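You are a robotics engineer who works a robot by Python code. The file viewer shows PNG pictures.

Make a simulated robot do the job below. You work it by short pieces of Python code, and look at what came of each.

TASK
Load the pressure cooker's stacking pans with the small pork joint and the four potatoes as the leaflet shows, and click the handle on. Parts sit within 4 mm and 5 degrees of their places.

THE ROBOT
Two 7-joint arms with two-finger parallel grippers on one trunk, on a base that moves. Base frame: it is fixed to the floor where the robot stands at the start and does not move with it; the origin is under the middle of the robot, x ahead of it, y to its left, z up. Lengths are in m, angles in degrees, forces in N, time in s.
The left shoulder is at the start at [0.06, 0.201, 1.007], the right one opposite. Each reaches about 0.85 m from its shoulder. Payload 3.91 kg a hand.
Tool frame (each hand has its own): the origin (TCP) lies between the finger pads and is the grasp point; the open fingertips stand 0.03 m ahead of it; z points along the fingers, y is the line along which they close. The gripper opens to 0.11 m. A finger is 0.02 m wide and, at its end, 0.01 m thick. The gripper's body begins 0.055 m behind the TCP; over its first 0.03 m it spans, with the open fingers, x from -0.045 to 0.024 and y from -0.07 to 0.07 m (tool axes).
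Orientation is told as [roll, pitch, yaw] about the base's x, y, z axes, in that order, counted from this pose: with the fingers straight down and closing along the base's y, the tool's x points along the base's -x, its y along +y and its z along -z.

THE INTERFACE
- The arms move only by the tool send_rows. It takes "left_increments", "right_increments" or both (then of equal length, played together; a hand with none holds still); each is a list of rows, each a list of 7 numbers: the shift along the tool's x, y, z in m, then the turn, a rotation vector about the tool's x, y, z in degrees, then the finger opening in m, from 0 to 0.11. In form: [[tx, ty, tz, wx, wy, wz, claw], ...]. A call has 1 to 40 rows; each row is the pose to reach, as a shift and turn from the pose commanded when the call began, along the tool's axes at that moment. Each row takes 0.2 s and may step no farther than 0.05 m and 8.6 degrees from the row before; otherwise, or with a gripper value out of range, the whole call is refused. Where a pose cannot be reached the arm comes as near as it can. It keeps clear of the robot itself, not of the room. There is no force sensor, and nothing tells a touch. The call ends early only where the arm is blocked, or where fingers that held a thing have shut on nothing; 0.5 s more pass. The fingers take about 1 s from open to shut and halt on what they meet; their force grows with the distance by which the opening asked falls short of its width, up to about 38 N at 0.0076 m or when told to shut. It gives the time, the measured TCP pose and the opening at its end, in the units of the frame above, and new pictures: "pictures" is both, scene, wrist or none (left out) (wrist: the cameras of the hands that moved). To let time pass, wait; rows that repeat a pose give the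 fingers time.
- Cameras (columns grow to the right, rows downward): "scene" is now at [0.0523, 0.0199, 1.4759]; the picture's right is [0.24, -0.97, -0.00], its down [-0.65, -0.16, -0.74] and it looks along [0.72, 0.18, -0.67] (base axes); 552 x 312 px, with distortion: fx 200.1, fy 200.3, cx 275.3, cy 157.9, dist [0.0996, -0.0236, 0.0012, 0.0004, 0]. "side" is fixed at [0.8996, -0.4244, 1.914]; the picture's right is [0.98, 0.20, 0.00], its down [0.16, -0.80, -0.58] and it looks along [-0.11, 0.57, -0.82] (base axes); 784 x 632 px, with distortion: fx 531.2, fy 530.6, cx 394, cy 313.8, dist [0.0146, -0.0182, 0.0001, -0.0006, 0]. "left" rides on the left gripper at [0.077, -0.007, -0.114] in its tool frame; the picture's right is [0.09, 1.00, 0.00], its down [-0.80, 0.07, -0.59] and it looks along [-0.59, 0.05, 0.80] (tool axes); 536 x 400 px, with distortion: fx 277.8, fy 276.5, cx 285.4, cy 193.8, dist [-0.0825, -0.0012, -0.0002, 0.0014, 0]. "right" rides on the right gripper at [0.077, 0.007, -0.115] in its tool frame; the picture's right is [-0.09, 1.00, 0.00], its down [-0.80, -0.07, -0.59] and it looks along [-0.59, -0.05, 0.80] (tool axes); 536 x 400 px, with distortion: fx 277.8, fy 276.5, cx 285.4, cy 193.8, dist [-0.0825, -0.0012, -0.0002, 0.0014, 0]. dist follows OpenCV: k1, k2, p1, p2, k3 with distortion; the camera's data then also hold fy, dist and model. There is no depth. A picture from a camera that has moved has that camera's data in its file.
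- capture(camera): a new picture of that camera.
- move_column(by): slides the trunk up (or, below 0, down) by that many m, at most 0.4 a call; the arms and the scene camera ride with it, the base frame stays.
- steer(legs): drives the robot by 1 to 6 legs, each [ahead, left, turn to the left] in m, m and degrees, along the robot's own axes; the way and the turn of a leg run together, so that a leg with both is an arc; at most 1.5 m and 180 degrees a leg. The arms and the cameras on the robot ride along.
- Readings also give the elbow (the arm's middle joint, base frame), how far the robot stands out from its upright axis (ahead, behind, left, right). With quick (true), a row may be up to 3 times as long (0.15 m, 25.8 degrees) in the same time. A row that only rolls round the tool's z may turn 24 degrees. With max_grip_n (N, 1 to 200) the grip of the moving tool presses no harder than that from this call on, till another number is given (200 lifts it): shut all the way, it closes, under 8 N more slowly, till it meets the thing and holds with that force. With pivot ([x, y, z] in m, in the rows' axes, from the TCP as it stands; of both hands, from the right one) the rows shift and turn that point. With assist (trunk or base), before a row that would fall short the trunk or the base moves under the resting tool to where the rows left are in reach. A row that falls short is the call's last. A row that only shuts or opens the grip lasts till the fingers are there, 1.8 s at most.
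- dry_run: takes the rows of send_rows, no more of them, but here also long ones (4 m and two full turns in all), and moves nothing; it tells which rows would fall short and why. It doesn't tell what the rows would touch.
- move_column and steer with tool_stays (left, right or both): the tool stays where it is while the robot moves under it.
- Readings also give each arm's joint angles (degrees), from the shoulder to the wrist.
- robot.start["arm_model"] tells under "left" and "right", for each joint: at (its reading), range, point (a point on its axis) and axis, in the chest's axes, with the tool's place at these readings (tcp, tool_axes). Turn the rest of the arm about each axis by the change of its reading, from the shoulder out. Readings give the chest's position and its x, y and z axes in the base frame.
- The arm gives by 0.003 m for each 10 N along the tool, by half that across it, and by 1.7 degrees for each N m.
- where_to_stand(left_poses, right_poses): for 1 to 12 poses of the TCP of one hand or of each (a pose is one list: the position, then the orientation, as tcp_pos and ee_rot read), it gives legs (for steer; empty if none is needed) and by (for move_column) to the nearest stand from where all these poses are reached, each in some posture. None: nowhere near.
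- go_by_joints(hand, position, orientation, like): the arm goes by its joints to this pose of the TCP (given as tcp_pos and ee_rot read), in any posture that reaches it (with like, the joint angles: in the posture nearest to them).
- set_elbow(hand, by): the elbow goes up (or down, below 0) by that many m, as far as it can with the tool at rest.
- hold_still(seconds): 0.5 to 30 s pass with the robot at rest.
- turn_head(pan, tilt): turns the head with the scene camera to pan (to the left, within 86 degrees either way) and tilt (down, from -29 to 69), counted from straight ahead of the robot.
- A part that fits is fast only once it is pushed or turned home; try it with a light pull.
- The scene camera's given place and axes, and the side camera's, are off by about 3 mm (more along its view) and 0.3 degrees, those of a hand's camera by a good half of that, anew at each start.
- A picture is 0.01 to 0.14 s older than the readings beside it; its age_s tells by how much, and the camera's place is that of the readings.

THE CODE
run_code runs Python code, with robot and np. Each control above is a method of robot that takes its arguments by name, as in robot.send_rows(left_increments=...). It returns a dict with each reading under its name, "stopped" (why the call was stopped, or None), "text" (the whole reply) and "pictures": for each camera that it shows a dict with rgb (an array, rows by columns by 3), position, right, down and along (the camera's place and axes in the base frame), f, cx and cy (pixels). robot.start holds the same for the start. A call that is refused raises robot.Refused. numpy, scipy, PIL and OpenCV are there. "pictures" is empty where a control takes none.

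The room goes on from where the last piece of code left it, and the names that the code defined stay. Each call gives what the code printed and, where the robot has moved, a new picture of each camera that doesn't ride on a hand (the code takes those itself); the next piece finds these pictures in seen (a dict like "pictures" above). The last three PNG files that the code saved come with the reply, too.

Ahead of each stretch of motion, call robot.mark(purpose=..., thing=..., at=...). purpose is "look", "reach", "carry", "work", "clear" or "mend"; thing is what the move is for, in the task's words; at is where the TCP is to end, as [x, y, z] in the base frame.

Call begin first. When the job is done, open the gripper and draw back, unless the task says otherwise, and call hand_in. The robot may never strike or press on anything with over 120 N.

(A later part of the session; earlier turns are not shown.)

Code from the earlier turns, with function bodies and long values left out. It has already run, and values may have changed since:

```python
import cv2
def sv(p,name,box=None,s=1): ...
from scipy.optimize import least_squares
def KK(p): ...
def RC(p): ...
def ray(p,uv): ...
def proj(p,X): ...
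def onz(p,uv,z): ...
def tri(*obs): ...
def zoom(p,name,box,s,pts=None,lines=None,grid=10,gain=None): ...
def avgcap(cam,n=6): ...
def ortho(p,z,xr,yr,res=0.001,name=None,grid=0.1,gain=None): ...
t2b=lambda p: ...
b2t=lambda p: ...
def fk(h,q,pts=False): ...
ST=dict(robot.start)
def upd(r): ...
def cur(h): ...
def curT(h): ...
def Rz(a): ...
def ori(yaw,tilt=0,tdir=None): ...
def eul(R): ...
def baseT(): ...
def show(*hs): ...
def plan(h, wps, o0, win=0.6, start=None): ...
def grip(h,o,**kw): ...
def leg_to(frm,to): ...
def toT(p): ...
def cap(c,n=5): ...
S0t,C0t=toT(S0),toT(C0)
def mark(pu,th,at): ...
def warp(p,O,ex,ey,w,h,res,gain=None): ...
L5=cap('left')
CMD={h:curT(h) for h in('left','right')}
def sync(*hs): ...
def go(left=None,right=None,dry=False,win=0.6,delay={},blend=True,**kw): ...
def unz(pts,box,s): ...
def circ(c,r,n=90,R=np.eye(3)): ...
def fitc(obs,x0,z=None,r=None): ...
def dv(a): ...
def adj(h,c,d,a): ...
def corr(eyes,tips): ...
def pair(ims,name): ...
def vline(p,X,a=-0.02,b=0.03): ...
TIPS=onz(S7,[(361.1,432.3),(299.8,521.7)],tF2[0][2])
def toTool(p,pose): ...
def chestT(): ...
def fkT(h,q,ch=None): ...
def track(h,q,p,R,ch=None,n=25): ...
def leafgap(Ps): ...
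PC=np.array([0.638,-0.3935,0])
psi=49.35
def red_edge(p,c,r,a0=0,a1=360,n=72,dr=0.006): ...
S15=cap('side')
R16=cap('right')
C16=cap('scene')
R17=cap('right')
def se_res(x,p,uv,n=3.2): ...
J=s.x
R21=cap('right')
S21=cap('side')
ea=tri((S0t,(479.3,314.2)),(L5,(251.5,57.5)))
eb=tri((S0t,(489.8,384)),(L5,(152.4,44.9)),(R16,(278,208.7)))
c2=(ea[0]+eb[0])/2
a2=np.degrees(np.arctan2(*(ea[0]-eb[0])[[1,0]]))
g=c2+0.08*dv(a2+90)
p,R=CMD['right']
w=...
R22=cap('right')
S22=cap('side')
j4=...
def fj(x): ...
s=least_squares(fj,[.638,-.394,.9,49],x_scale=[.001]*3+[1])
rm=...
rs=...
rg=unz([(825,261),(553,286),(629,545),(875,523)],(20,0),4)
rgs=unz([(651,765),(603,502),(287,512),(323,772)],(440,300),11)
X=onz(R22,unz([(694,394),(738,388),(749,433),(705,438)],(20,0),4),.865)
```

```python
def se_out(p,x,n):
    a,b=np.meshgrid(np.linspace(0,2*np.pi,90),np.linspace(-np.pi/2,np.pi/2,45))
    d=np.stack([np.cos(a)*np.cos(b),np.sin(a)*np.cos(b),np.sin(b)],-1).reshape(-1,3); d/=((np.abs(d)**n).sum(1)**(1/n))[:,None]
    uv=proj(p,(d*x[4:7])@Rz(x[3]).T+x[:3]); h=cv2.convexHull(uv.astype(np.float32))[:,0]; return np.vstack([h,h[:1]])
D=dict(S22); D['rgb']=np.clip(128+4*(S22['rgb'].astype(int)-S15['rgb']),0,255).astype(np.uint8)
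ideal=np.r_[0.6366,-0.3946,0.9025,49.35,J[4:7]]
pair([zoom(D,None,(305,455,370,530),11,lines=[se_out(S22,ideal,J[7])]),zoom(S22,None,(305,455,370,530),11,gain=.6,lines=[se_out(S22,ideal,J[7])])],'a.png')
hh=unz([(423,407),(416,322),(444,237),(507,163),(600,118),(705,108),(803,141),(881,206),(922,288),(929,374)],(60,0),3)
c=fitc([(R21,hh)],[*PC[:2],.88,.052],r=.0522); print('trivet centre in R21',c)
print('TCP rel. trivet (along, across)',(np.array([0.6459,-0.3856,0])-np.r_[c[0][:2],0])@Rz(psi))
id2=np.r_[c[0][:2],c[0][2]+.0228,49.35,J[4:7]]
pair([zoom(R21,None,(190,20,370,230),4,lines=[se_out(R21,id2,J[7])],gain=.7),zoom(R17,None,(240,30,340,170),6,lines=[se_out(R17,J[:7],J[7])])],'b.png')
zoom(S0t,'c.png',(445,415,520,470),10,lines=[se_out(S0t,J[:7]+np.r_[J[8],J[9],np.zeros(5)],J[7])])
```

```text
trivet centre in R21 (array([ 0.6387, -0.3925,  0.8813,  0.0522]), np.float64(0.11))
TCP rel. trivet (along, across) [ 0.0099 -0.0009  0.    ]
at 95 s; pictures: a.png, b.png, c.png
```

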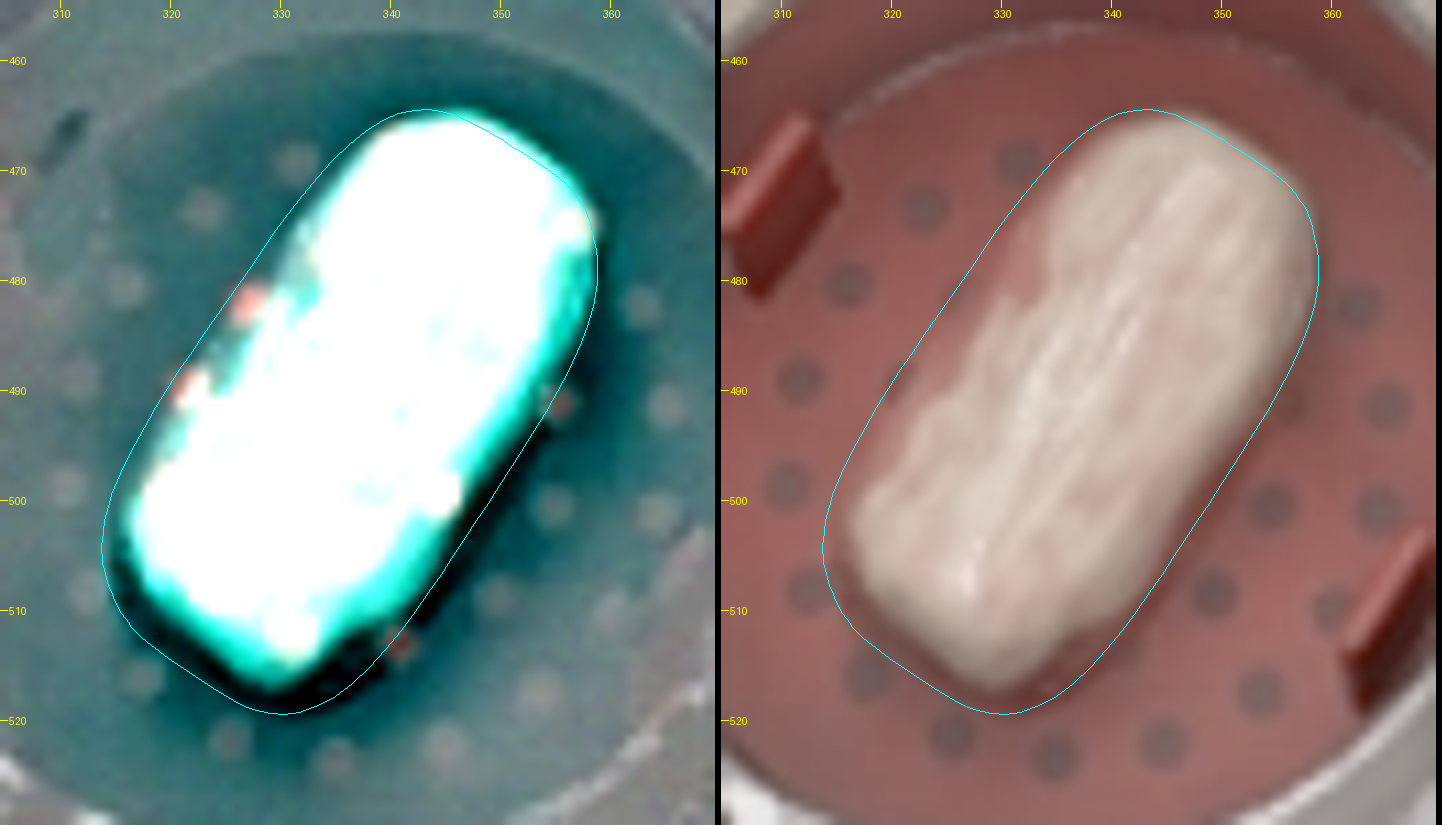

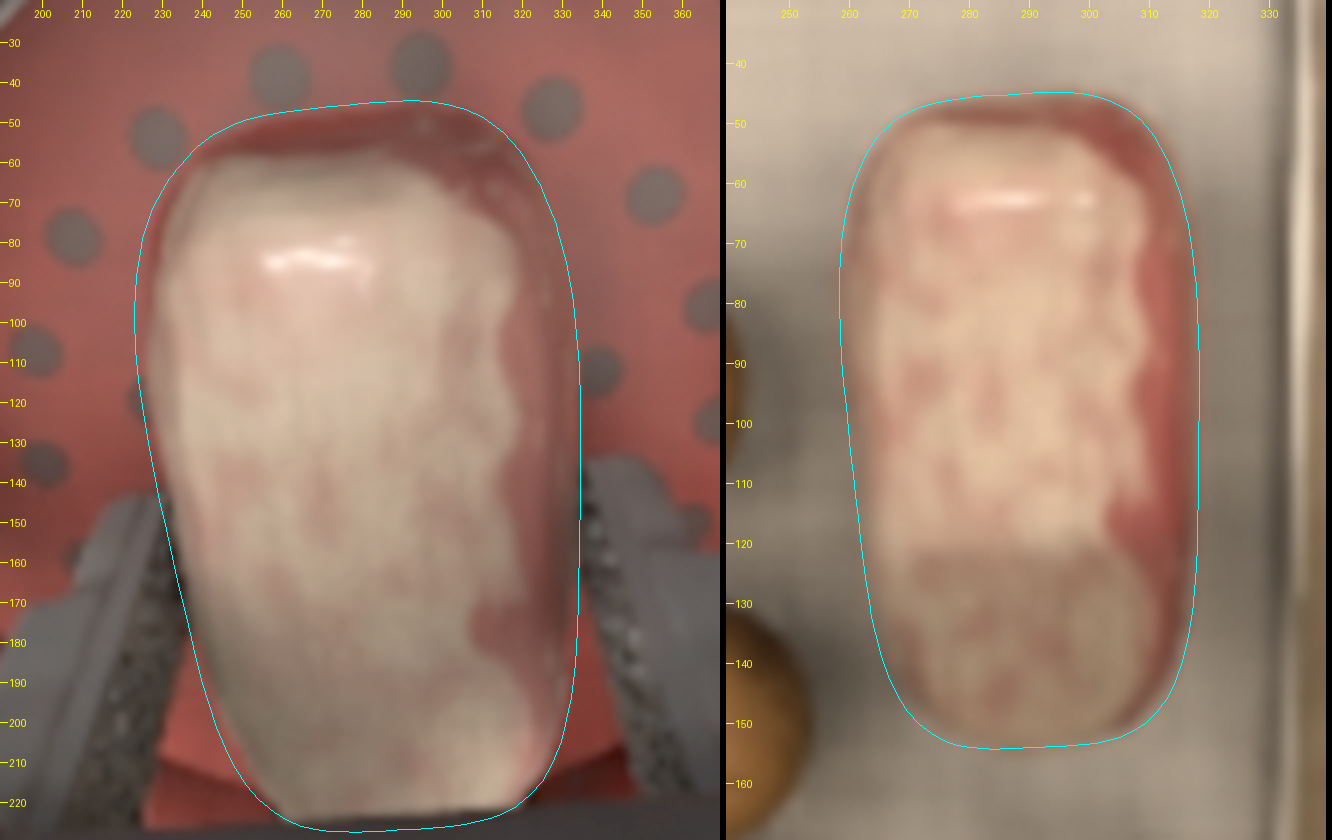

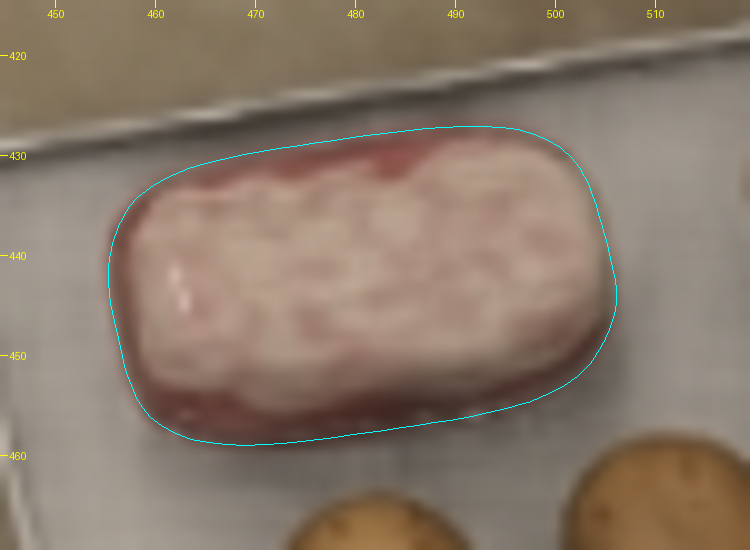

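```python
go(right=[([0.9155,-0.1203,0.965],ori(82.8),0.026,0.12),([0.9155,-0.1203,0.903],None,0.018,0.09)])
grip('right',0.0); gP2=CMD['right']; print(gP2[0])
R23=cap('right')
t=np.array([0.5775,-0.340,0])
mark('carry','upper stacking pan',t+[0,0,.973])
w=[([0.91,-0.123,1.0],None,None,0.14),([0.80,-0.19,1.08],ori(72)),(t+[0,0,1.08],ori(49.6)),(t+[0,0,1.007],None,None,0.07)]
if go(right=w,dry=True): go(right=w)
R24=cap('right');S24=cap('side')
pair([zoom(q,None,(0,0,340,250),2.2,grid=20) for q in(R23,R24)],'a.png')
ze=CMD['right'][0][2]-gP2[0][2]+0.906; T2=TIPS.copy(); T2[:,2]=ze; print(ze)
pair([zoom(S24,None,(346,415,376,445),24,grid=5,pts=proj(S24,T2)),zoom(S24,None,(284,505,314,535),24,grid=5,pts=proj(S24,T2))],'b.png')
```

```text
right meas-cmd mm [ 2.1  0.1 -2.3] deg [-0.17  0.22 -0.04]
right [ 0.9176 -0.1202  0.9007] [ 0.2   0.2  82.76] open 0.0179 q [18.2, 57.8, 10.9, 63.0, -33.9, 59.9, -57.2] elbow [ 0.671 -0.232  1.265]
base [ 0.2433 -0.0284 21.06  ] chest z 1.126 t 96.7
right [ 0.9172 -0.1201  0.9009] [ 0.   -0.2  82.86] open 0.0035 q [18.3, 57.5, 11.0, 63.5, -33.8, 59.3, -57.1] elbow [ 0.671 -0.237  1.266]
base [ 0.2433 -0.0284 21.06  ] chest z 1.126 t 97.5
[ 0.9161 -0.1203  0.9023]
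23 rows: every row is in reach
right meas-cmd mm [ 0.8  0.3 -1.2] deg [ 0.29 -0.12  0.16]
right [ 0.5783 -0.3397  1.0058] [ 0.1  -0.3  49.76] open 0.0035 q [40.9, -5.1, -7.8, 131.4, -21.0, 40.3, -63.2] elbow [ 0.382 -0.296  1.449]
base [ 0.2433 -0.0284 21.06  ] chest z 1.1249 t 102.4
1.0101771428571433
at 102 s; pictures: scene, side, a.png, b.png
```

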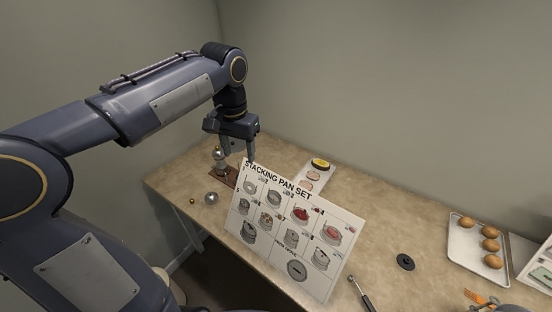

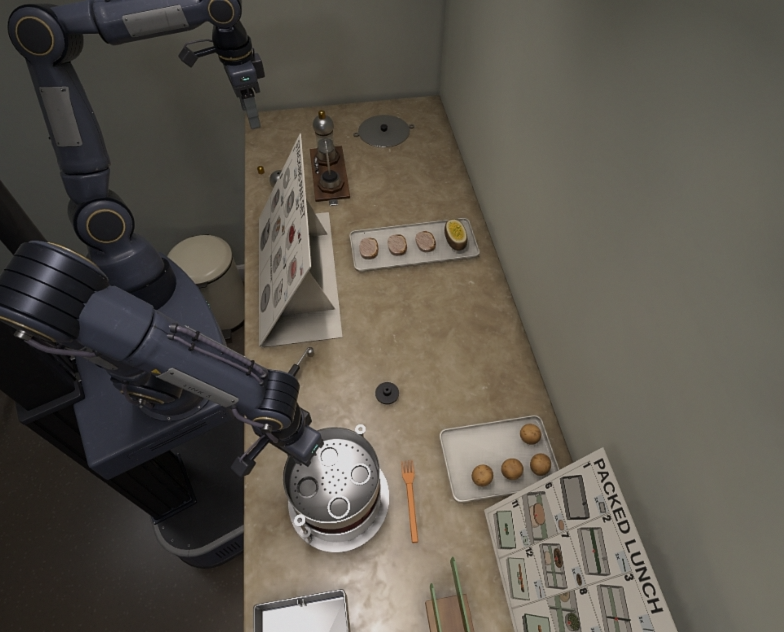

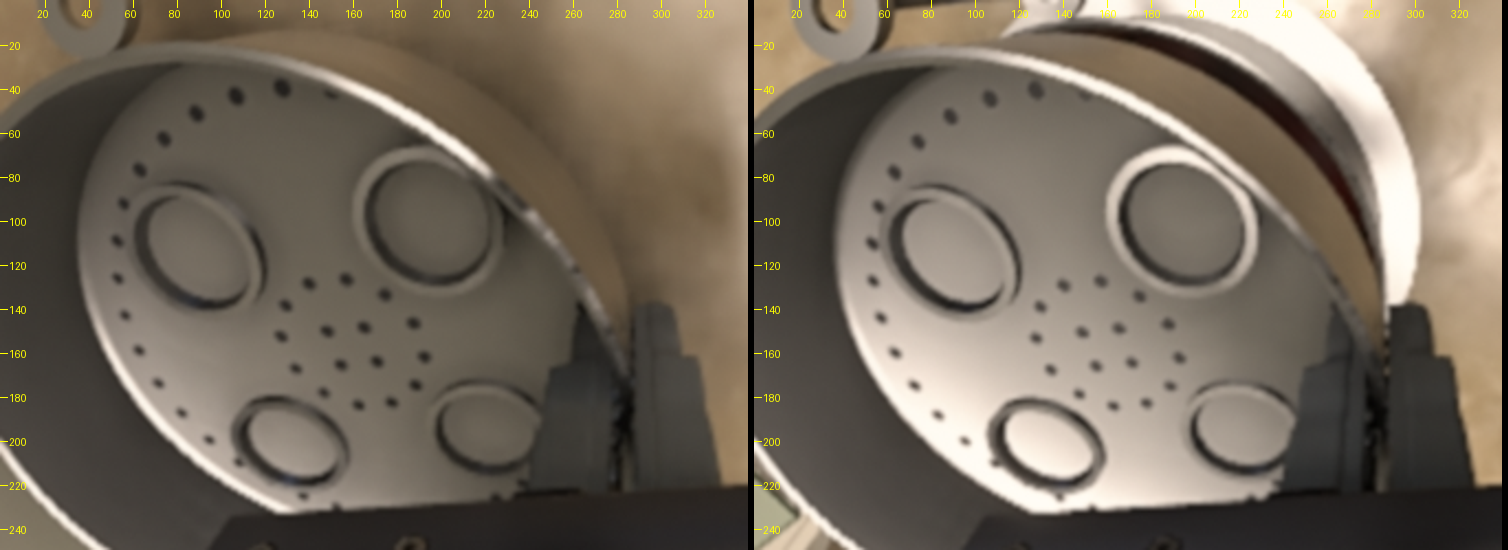

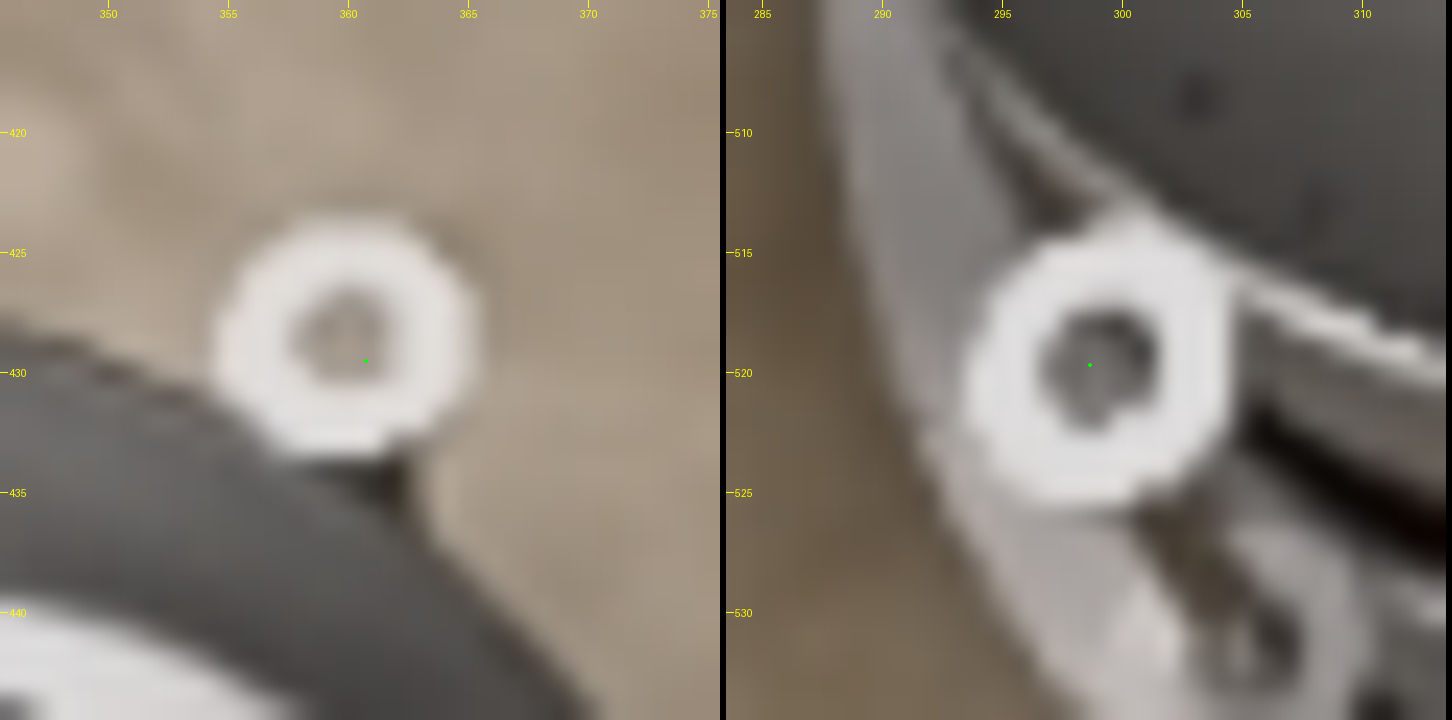

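```python
c=corr(onz(S24,[(359.9,428.6),(299.0,519.8)],1.011),TIPS); print(c)
p,R=adj('right',*c)
go(right=[(p+[0,0,-0.003],R,None,0.012),(p+[0,0,-0.022],None,None,0.025)],blend=False,win=0.3)
R25=cap('right');S25=cap('side')
zoom(R25,'a.png',(0,0,340,200),4,grid=20)
pair([zoom(S25,None,(346,420,376,450),18,grid=5,pts=proj(S25,TIPS)),zoom(S25,None,(284,510,314,540),18,grid=5,pts=proj(S25,TIPS))],'b.png')
```

```text
(array([ 0.6362, -0.3939,  1.011 ]), array([ 0.0003, -0.0006,  0.    ]), np.float64(-0.8832859278583882))
right meas-cmd mm [ 0.4  0.4 -0.9] deg [-0.16  0.1   0.2 ]
right [ 0.5794 -0.3392  0.9836] [ 0.    0.1  48.96] open 0.0035 q [41.5, -1.1, -8.2, 132.4, -22.8, 35.3, -60.6] elbow [ 0.402 -0.303  1.448]
base [ 0.2433 -0.0284 21.06  ] chest z 1.1249 t 104.1
at 104 s; pictures: scene, side, a.png, b.png
```

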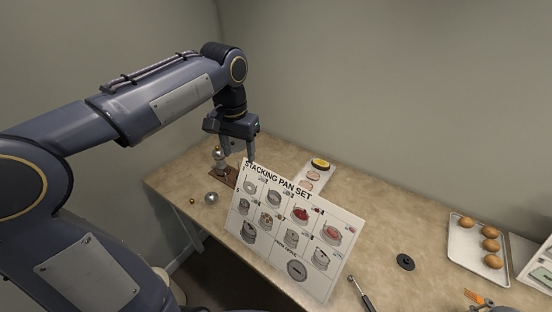

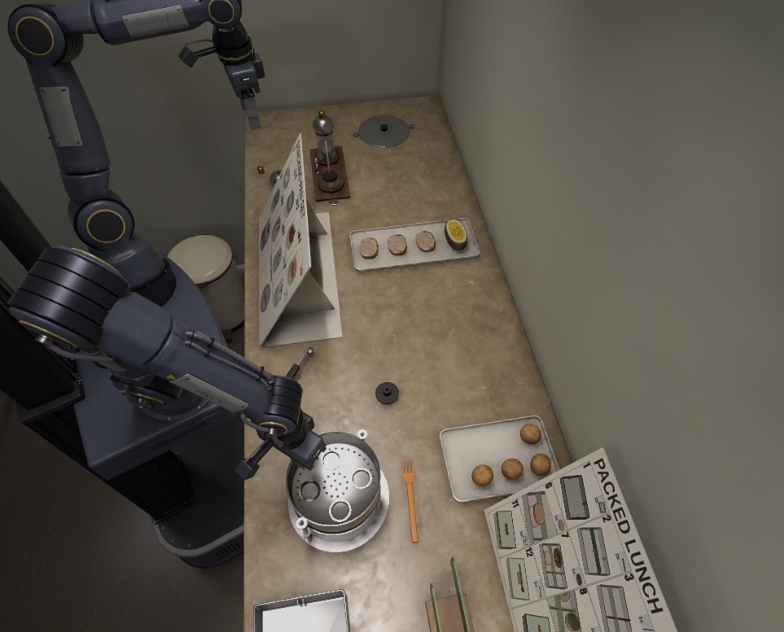

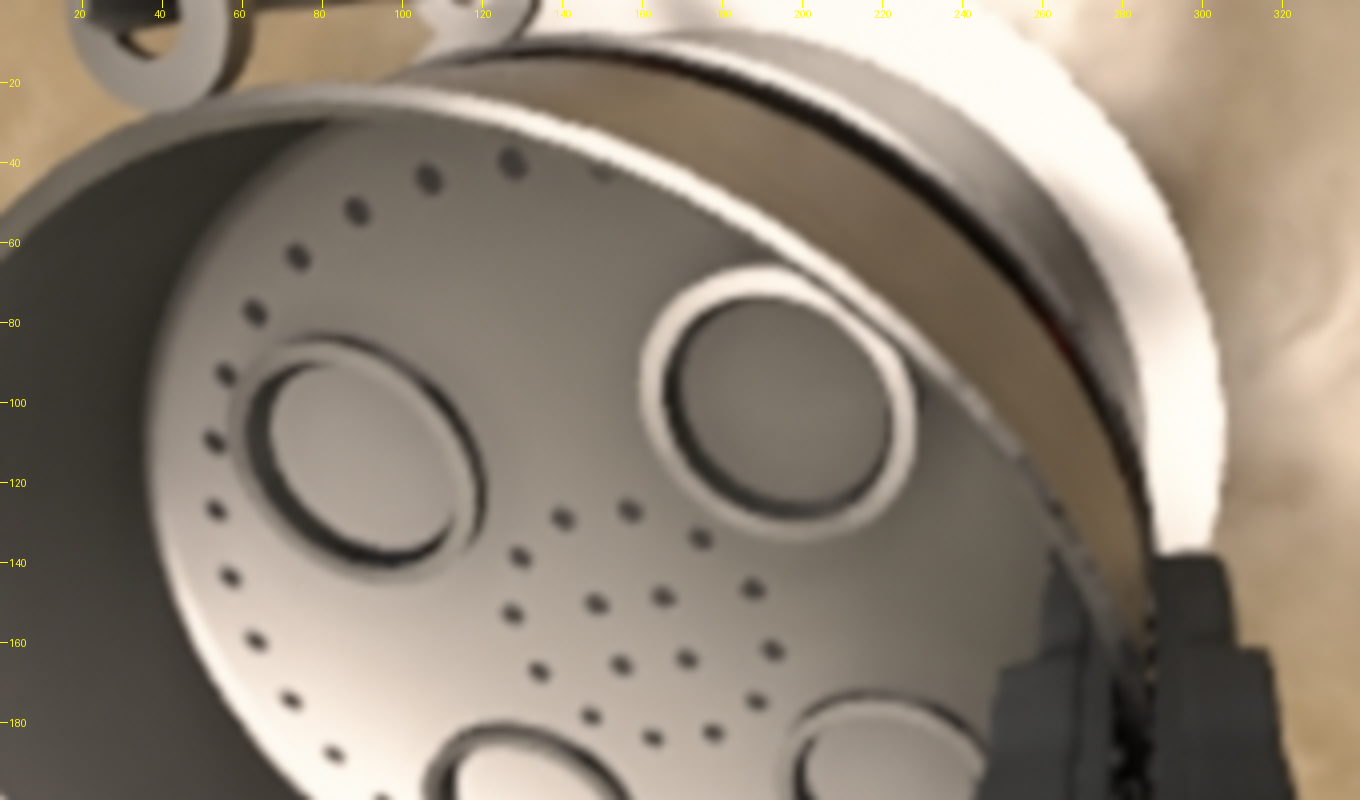

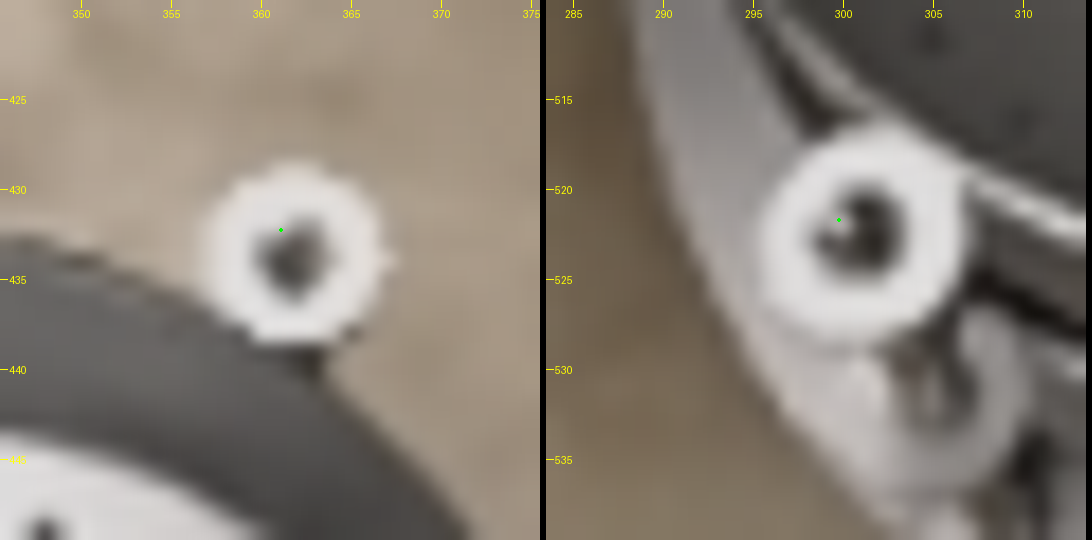

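```python
p,R=CMD['right']
go(right=[([p[0]-0.0005,p[1],0.9725],None,None,0.025)],blend=False,win=0.3)
R26=cap('right');S26=cap('side')
zoom(R26,'a.png',(0,0,340,200),4,grid=20)
pair([zoom(q,None,(280,425,400,560),6) for q in(S25,S26)],'b.png')
```

```text
right meas-cmd mm [2.5 0.1 2.8] deg [-0.14 -0.18  0.19]
right [ 0.581  -0.3395  0.9753] [-0.2  -0.1  48.96] open 0.0035 q [41.8, 0.6, -8.5, 133.0, -23.6, 32.6, -60.0] elbow [ 0.414 -0.31   1.444]
base [ 0.2433 -0.0284 21.06  ] chest z 1.125 t 105.0
at 105 s; pictures: scene, side, a.png, b.png
```

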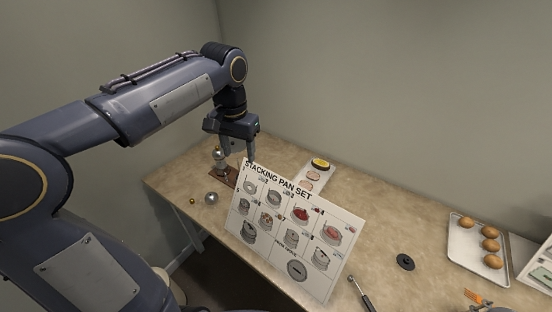

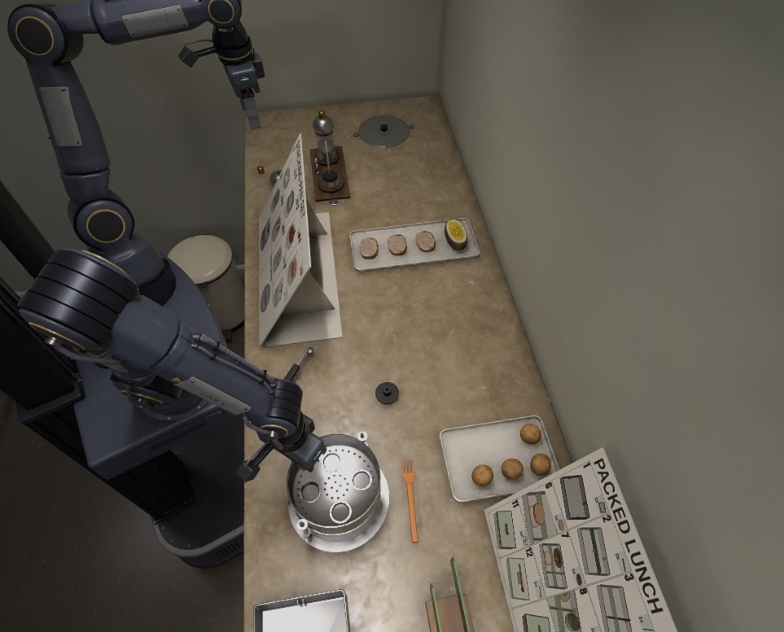

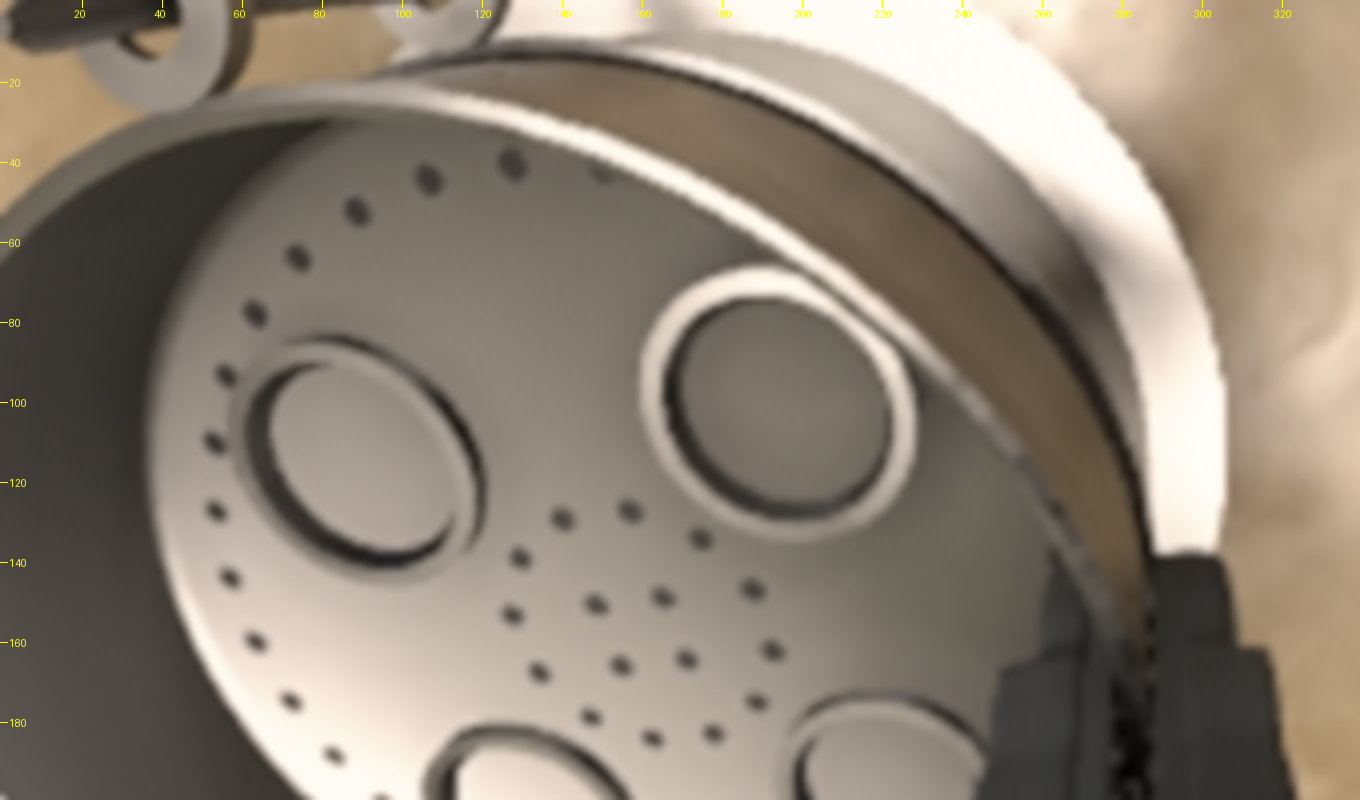

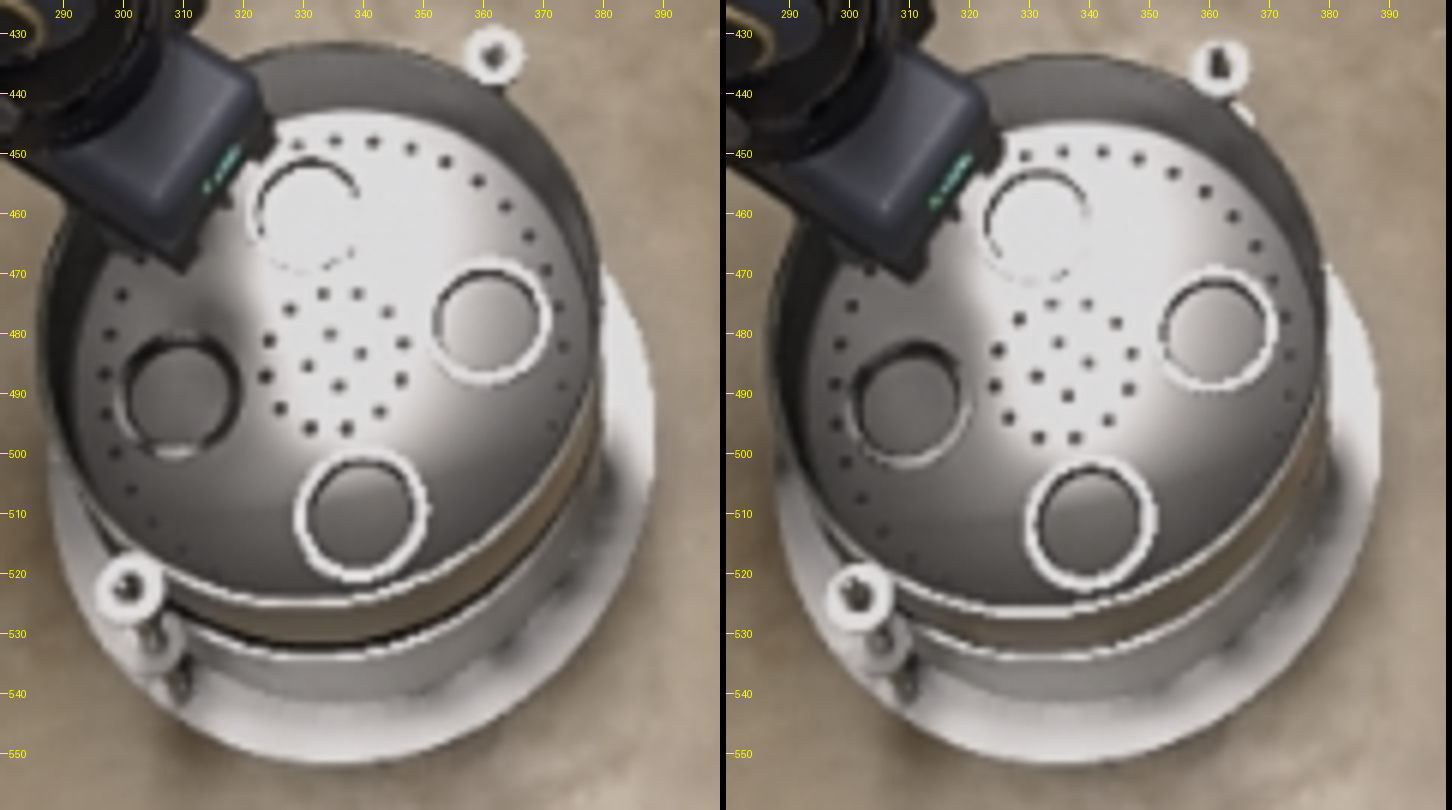

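```python
e2=onz(S26,unz([(1220-726,66),(859-726,596)],(280,425),6),0.979); print('pan2 eyes',e2,e2.mean(0))
e1=onz(S15,unz([(618,151),(216,746)],(275,425),7),0.9305); print('pan1 eyes',e1,e1.mean(0)); print(TIPS,TIPS.mean(0))
print(onz(S26,unz([(1058-726,342),(1088-726,362),(1068-726,396),(1036-726,376)],(280,425),6),.9375).mean(0))
rg=onz(S26,unz([(1218-726,328),(1035-726,226),(910-726,402),(1090-726,525)],(280,425),6),.941); print(rg,rg.mean(0))
ch=chestT(); sh=fkT('right',ST['right_joint angles'])[2][1]; print('shoulder',sh)
POT=np.array([[1.0375,-0.3315,.885],[1.0375,-0.3955,.885],[0.980,-0.3953,.885],[0.9198,-0.3983,.885]])
for x in POT: print(np.linalg.norm((x-sh)[:2]),np.degrees(np.arctan2(*(x-sh)[[1,0]])))
zoom(C16,'a.png',(430,190,552,300),8); pair([zoom(q,None,(435,410,565,505),5) for q in (S0t,S26)],'b.png')
```

```text
pan2 eyes [[ 0.6966 -0.3237  0.979 ]
 [ 0.5776 -0.4629  0.979 ]] [ 0.6371 -0.3933  0.979 ]
pan1 eyes [[ 0.6959 -0.3252  0.9305]
 [ 0.5772 -0.4632  0.9305]] [ 0.6365 -0.3942  0.9305]
[[ 0.696  -0.3251  0.9976]
 [ 0.5771 -0.464   0.9976]] [ 0.6366 -0.3946  0.9976]
[ 0.6374 -0.3954  0.9375]
[[ 0.6857 -0.3917  0.941 ]
 [ 0.6333 -0.351   0.941 ]
 [ 0.5912 -0.3991  0.941 ]
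 [ 0.6413 -0.4436  0.941 ]] [ 0.6379 -0.3963  0.941 ]
shoulder [ 0.3669 -0.1979  1.1252]
0.6837759906497961 -11.266638162180422
0.6991033444916103 -16.41768203588246
0.644091525444897 -17.846445975922432
0.5880937096213948 -19.922563084774765
at 105 s; pictures: a.png, b.png
```

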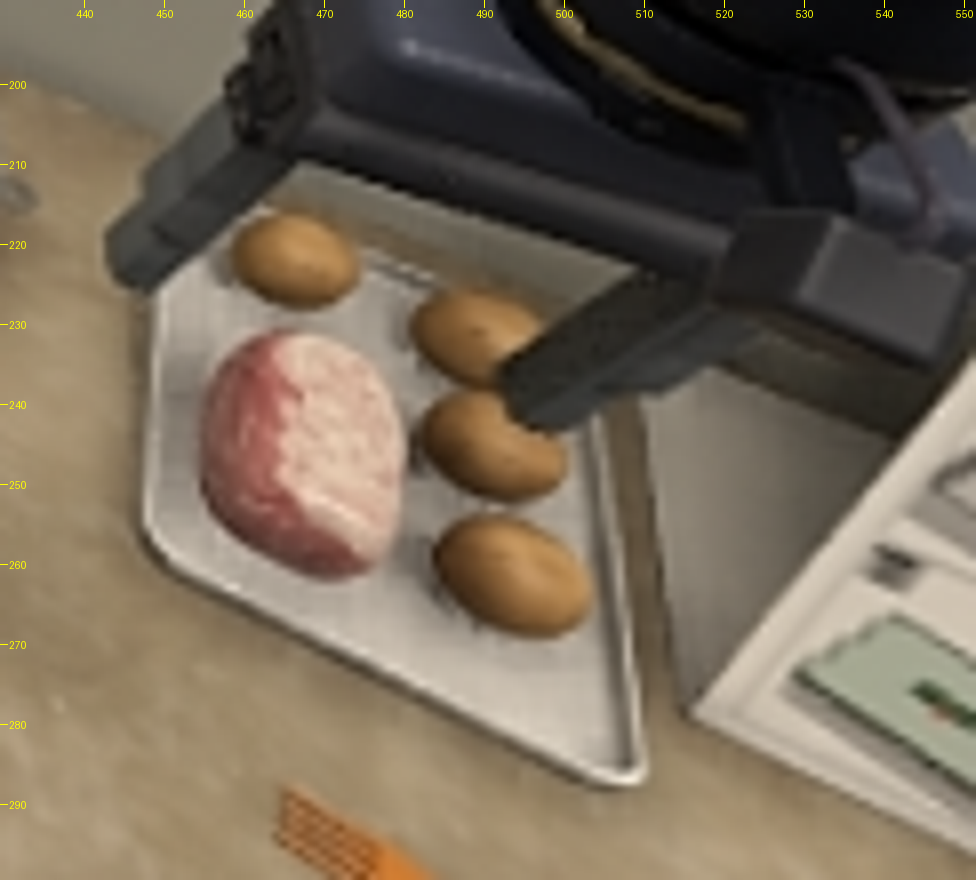

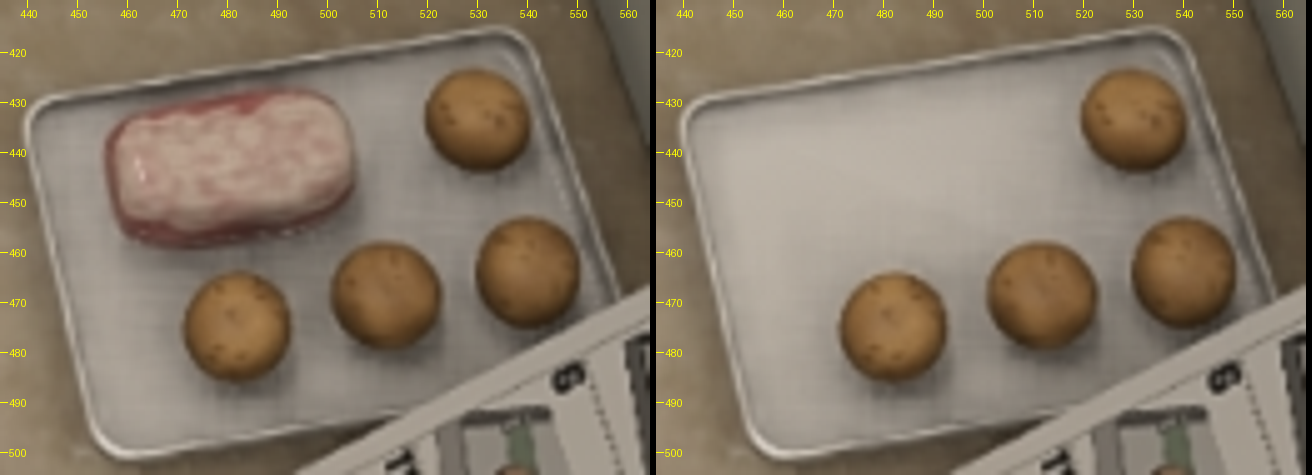

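```python
def boxpts(x,y,z,n=9): return np.stack(np.meshgrid(np.linspace(*x,n),np.linspace(*y,2*n),np.linspace(*z,n)),-1).reshape(-1,3)
def hand(o): return dict(body=np.vstack([boxpts((-.045,.024),(-.07,.07),(-.105,-.055)),boxpts((.06,.1),(-.015,.03),(-.145,-.1)),circ([0,0,-.12],.045),circ([0,0,-.2],.055)]),
   fing=np.vstack([boxpts((-.01,.01),(s*o/2,s*(o/2+t)),z,5) for s in(1,-1) for t,z in((.01,(0,.03)),(.0145,(-.055,0)))]))
edge=np.linspace([0.9121,-0.4614,0.8645],[1.062,-0.4651,1.1265],80); board=np.vstack([edge-[0,k*.005,0] for k in range(12)])
PC2=np.array([0.6393,-0.3935,0]); DZ=0.0755
plans=[(3,-45,0,-45,184.5,4.5),(2,-47,16,-55,94.5,-85.5),(0,-30,20,-25,4.5,4.5),(1,-55,26,-42,-85.5,-85.5)]
q=np.array(ST['right_joint angles']); left=[0,1,2,3]
for i,yaw,tilt,td,ra,py in plans:
    R=ori(yaw,tilt,td); t=POT[i]-0.017*R[:,2]; H={k:t+v@R.T for k,v in hand(.054).items()}; left.remove(i)
    allp=np.vstack(list(H.values()))
    print(i,'board %.3f wall %.3f low %.3f'%(np.linalg.norm(allp[:,None]-board,axis=2).min(),1.109-allp[:,0].max(),allp[:,2].min()),'fing u,v',H['fing'][:,0].max().round(3),H['fing'][:,1].min().round(3),'pot',[round(np.linalg.norm(allp-POT[j],axis=1).min()-.021,3) for j in left])
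    q=track('right',q,t-0.1*R[:,2],R); print('  hover',q.round()); q=track('right',q,t,R); print('  pick',q.round())
    R2_=Rz(py-yaw)@R; t2=PC2+0.046*dv(ra)+[0,0,.885+DZ]-0.017*R2_[:,2]; H={k:t2+v@R2_.T for k,v in hand(.049).items()}
    f=H['fing'][H['fing'][:,2]<0.985]; q=track('right',q,t2+[0,0,.1],R2_,n=50); print('  over',q.round()); q=track('right',q,t2,R2_)
    print('  place',q.round(),'finger r %.4f body low %.3f'%(np.linalg.norm((f-PC2)[:,:2],axis=1).max(),H['body'][:,2].min()))
```

```text
3 board 0.030 wall 0.108 low 0.872 fing u,v 0.956 -0.435 pot [np.float64(0.073), np.float64(0.061), np.float64(0.01)]
  hover [ 30.  47. -16.  48.  -4.  73.  27.]
  pick [ 33.  55. -15.  50.  -3.  62.  27.]
  over [ 38. -10. -14. 117. -17.  58. -29.]
  place [ 41.   4. -19. 124. -15.  36. -32.] finger r 0.0682 body low 1.032
2 board 0.019 wall 0.059 low 0.868 fing u,v 1.016 -0.43 pot [np.float64(0.025), np.float64(0.008)]
  hover [ 19.  48. -23.  54. -12.  58.  40.]
  pick [ 26.  60. -22.  47. -10.  51.  39.]
  over [-23.  -7. -47. 121. -45.  64. 104.]
  place [-13.  14. -53. 127. -38.  34. 100.] finger r 0.0719 body low 1.020
0 board 0.067 wall 0.023 low 0.868 fing u,v 1.068 -0.37 pot [np.float64(0.007)]
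  hover [ 21.  49. -12.  53. -18.  50.  30.]
  pick [ 26.  64. -11.  40. -17.  48.  28.]
  over [ 53.  -5.  -1. 115.   4.  40. -43.]
  place [ 56.   8.  -2. 121.  14.  21. -57.] finger r 0.0691 body low 1.018
1 board 0.016 wall 0.016 low 0.865 fing u,v 1.076 -0.429 pot []
  hover [ 11.  54. -41.  55.   3.  44.  45.]
  pick [ 22.  68. -38.  38.   5.  44.  44.]
  over [ -55.   23. -115.  122.  -11.   30.   60.]
  place [-17.  27. -78. 127. -11.   9.  65.] finger r 0.0698 body low 1.008
at 105 s; pictures: none, as the robot has not moved
```

```python
def evalp(plans):
    q=np.array(ST['right_joint angles']); left=[0,1,2,3]
    for i,yaw,tilt,td,ra,py in plans:
        R=ori(yaw,tilt,td); t=POT[i]-0.018*R[:,2]; H={k:t+v@R.T for k,v in hand(.054).items()}; left.remove(i)
        allp=np.vstack(list(H.values()))
        print(i,'board %.3f wall %.3f low %.3f'%(np.linalg.norm(allp[:,None]-board,axis=2).min(),1.109-allp[:,0].max(),allp[:,2].min()),end=' ')
        q=track('right',q,t-0.1*R[:,2],R); q=track('right',q,t,R); print('pick',q.round(),fkT('right',q)[2][3].round(2))
        R2_=Rz(py-yaw)@R; t2=PC2+0.046*dv(ra)+[0,0,.885+DZ]-0.018*R2_[:,2]; H={k:t2+v@R2_.T for k,v in hand(.049).items()}
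        f=H['fing'][H['fing'][:,2]<0.985]; q=track('right',q,t2+[0,0,.1],R2_,n=50); q=track('right',q,t2,R2_)
        print('  place',q.round(),fkT('right',q)[2][3].round(2),'finger r %.4f body low %.3f'%(np.linalg.norm((f-PC2)[:,:2],axis=1).max(),H['body'][:,2].min()))
evalp([(3,-45,0,-45,184.5,4.5),(2,-47,15,-55,-85.5,-85.5),(0,-30,20,-25,94.5,94.5),(1,-55,25,-44,4.5,4.5)])
print()
evalp([(3,-45,0,-45,-85.5,-85.5),(2,-47,15,-55,184.5,4.5),(0,-30,20,-25,4.5,4.5),(1,-55,25,-44,94.5,85)])
```

```text
3 board 0.031 wall 0.108 low 0.873 pick [ 33.  55. -15.  50.  -3.  62.  27.] [ 0.66 -0.31  1.25]
  place [ 41.   4. -19. 124. -15.  36. -32.] [ 0.43 -0.31  1.44] finger r 0.0682 body low 1.034
2 board 0.018 wall 0.059 low 0.870 pick [ 27.  60. -21.  45. -10.  53.  38.] [ 0.68 -0.27  1.24]
  place [  9.  15. -48. 117. -27.  31.  75.] [ 0.49 -0.28  1.43] finger r 0.0682 body low 1.022
0 board 0.067 wall 0.023 low 0.869 pick [ 26.  64. -12.  40. -15.  48.  27.] [ 0.68 -0.26  1.22]
  place [  83.   15.   31.  112.   -6.   52. -124.] [ 0.45 -0.37  1.4 ] finger r 0.0688 body low 1.019
1 board 0.017 wall 0.014 low 0.867 pick [ 24.  67. -29.  36.  -6.  47.  48.] [ 0.69 -0.25  1.2 ]
  place [ 59.   8.  -3. 122.  35.  22. -79.] [ 0.45 -0.33  1.42] finger r 0.0694 body low 1.011

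3 board 0.031 wall 0.108 low 0.873 pick [ 33.  55. -15.  50.  -3.  62.  27.] [ 0.66 -0.31  1.25]
  place [ 32.  13. -31. 110.  -4.  41.  48.] [ 0.48 -0.32  1.42] finger r 0.0682 body low 1.034
2 board 0.018 wall 0.059 low 0.870 pick [ 27.  60. -19.  45. -12.  53.  39.] [ 0.68 -0.28  1.24]
  place [ 33.  -1. -34. 132.   7.  19. -59.] [ 0.4  -0.31  1.44] finger r 0.0720 body low 1.022
0 board 0.067 wall 0.023 low 0.869 pick [ 20.  66. -32.  40.   8.  47.  19.] [ 0.69 -0.23  1.22]
  place [ 33.   9. -27. 121.  25.  22. -66.] [ 0.46 -0.31  1.43] finger r 0.0688 body low 1.019
1 board 0.017 wall 0.014 low 0.867 pick [ 18.  73. -58.  36.  29.  49.  36.] [ 0.7  -0.21  1.18]
  place [  49.   15.  -12.  110.   13.   56. -133.] [ 0.48 -0.34  1.41] finger r 0.0727 body low 1.011
at 105 s; pictures: none, as the robot has not moved
```

```python
PL=[(3,-45,0,-45,184.5,4.5),(2,-47,15,-55,-85.5,-85.5),(0,-30,20,-25,94.5,94.5),(1,-55,25,-44,4.5,4.5)]
def pot_edge(p,c,r=.0205):
    A=cv2.GaussianBlur(p['rgb'].astype(np.float32),(0,0),.6); sat=(A[...,0]-A[...,2])/(A[...,0]+10)
    d=c-p['position']; d/=np.linalg.norm(d); e1=np.cross(d,[0.3,1,0]); e1/=np.linalg.norm(e1); e2=np.cross(d,e1); out=[]
    for a in np.radians(np.arange(0,360,10)):
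        uv=proj(p,c+np.linspace(r-.008,r+.008,65)[:,None]*(np.cos(a)*e1+np.sin(a)*e2)).astype(np.float32)
        v=cv2.remap(sat,uv[:,0][None].copy(),uv[:,1][None].copy(),cv2.INTER_LINEAR)[0]
        if v[:6].mean()<0.45 or v[-6:].mean()>0.3: continue
        g=cv2.remap(A[...,0],uv[-6:,0][None].copy(),uv[-6:,1][None].copy(),cv2.INTER_LINEAR).mean()
        if g<75: continue
        out.append(uv[np.argmax(v<(v[:6].mean()+v[-6:].mean())/2)])
    return np.array(out)
def fit_pot(p,c):
    c=np.array(c,float)
    for k in range(2):
        ed=pot_edge(p,c); d=ray(p,ed)
        s=least_squares(lambda x:1000*(np.linalg.norm(np.cross(d,np.r_[x[:2],c[2]]-p['position']),axis=1)-x[2]),[*c[:2],.0205],loss='soft_l1',f_scale=.5); c[:2]=s.x[:2]
    print('potato',c,'r',s.x[2].round(4),len(ed),np.std(s.fun).round(2)); return c,ed
def to_hover(k,up=1.07):
    i,yaw,tilt,td,ra,py=PL[k]; R=ori(yaw,tilt,td); t=POT[i]-0.018*R[:,2]
    mark('reach','potato',t); p,Rc=CMD['right']
    w=[(p-Rc[:,2]*0.04,None,None,0.12),(p-Rc[:,2]*(up-p[2])/-Rc[2,2],None,0.056),(t-0.16*R[:,2],R,0.06),(t-0.065*R[:,2],None,0.06,0.15)]
    if go(right=w,dry=True): go(right=w,max_grip_n=14)
    r=cap('right'); c,ed=fit_pot(r,POT[i]); zoom(r,'a.png',(130,0,430,240),4,pts=ed,grid=20); print('cmd-meas',CMD['right'][0]-curT('right')[0]); return r,c
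mark('clear','upper stacking pan',[0.579,-0.34,1.07])
grip('right',0.02)
R27,c=to_hover(0)
S27=cap('side'); zoom(S27,'b.png',(275,420,400,560),7)
for x in POT: fit_pot(S27,x)
for x in POT: fit_pot(R17,x)
```

```text
right [ 0.5813 -0.3381  0.9726] [-0.2   0.   48.96] open 0.0204 q [41.9, 1.1, -8.6, 133.1, -23.8, 32.1, -59.8] elbow [ 0.415 -0.307  1.44 ]
base [ 0.2433 -0.0284 21.06  ] chest z 1.1248 t 106.0
22 rows: every row is in reach
right meas-cmd mm [0.6 1.1 0.4] deg [-0.   -0.28 -0.34]
right [ 0.9204 -0.3972  0.9684] [  0.2   -0.2  -45.34] open 0.0588 q [34.5, 48.3, -7.3, 50.7, -10.7, 68.6, 30.1] elbow [ 0.637 -0.32   1.289]
base [ 0.2433 -0.0284 21.06  ] chest z 1.1259 t 111.4
potato [ 0.9207 -0.3985  0.885 ] r 0.0203 36 0.31
cmd-meas [-0.0004 -0.0006 -0.0002]
potato [ 1.0372 -0.3349  0.885 ] r 0.0205 22 0.25
potato [ 1.0371 -0.3991  0.885 ] r 0.0204 36 0.65
potato [ 0.9791 -0.3986  0.885 ] r 0.0209 23 0.25
Traceback (most recent call last):
  File "code45", line 30, in <module>
    for x in POT: fit_pot(S27,x)
                  ~~~~~~~^^^^^^^
  File "code45", line 17, in fit_pot
    ed=pot_edge(p,c); d=ray(p,ed)
                        ~~~^^^^^^
  File "code3", line 11, in ray
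    n=cv2.undistortPointsIter(uv,KK(p),np.array(p['dist'],float),None,None,(3,100,1e-10)).reshape(-1,2)
      ~~~~~~~~~~~~~~~~~~~~~~~^^^^^^^^^^^^^^^^^^^^^^^^^^^^^^^^^^^^^^^^^^^^^^^^^^^^^^^^^^^^
cv2.error: OpenCV(4.12.0) /io/opencv/modules/calib3d/src/undistort.dispatch.cpp:347: error: (-215:Assertion failed) CV_IS_MAT(_src) && CV_IS_MAT(_dst) && (_src->rows == 1 || _src->cols == 1) && (_dst->rows == 1 || _dst->cols == 1) && _src->cols + _src->rows - 1 == _dst->rows + _dst->cols - 1 && (CV_MAT_TYPE(_src->type) == CV_32FC2 || CV_MAT_TYPE(_src->type) == CV_64FC2) && (CV_MAT_TYPE(_dst->type) == CV_32FC2 || CV_MAT_TYPE(_dst->type) == CV_64FC2) in function 'cvUndistortPointsInternal'
at 111 s; pictures: scene, side, a.png, b.png
```

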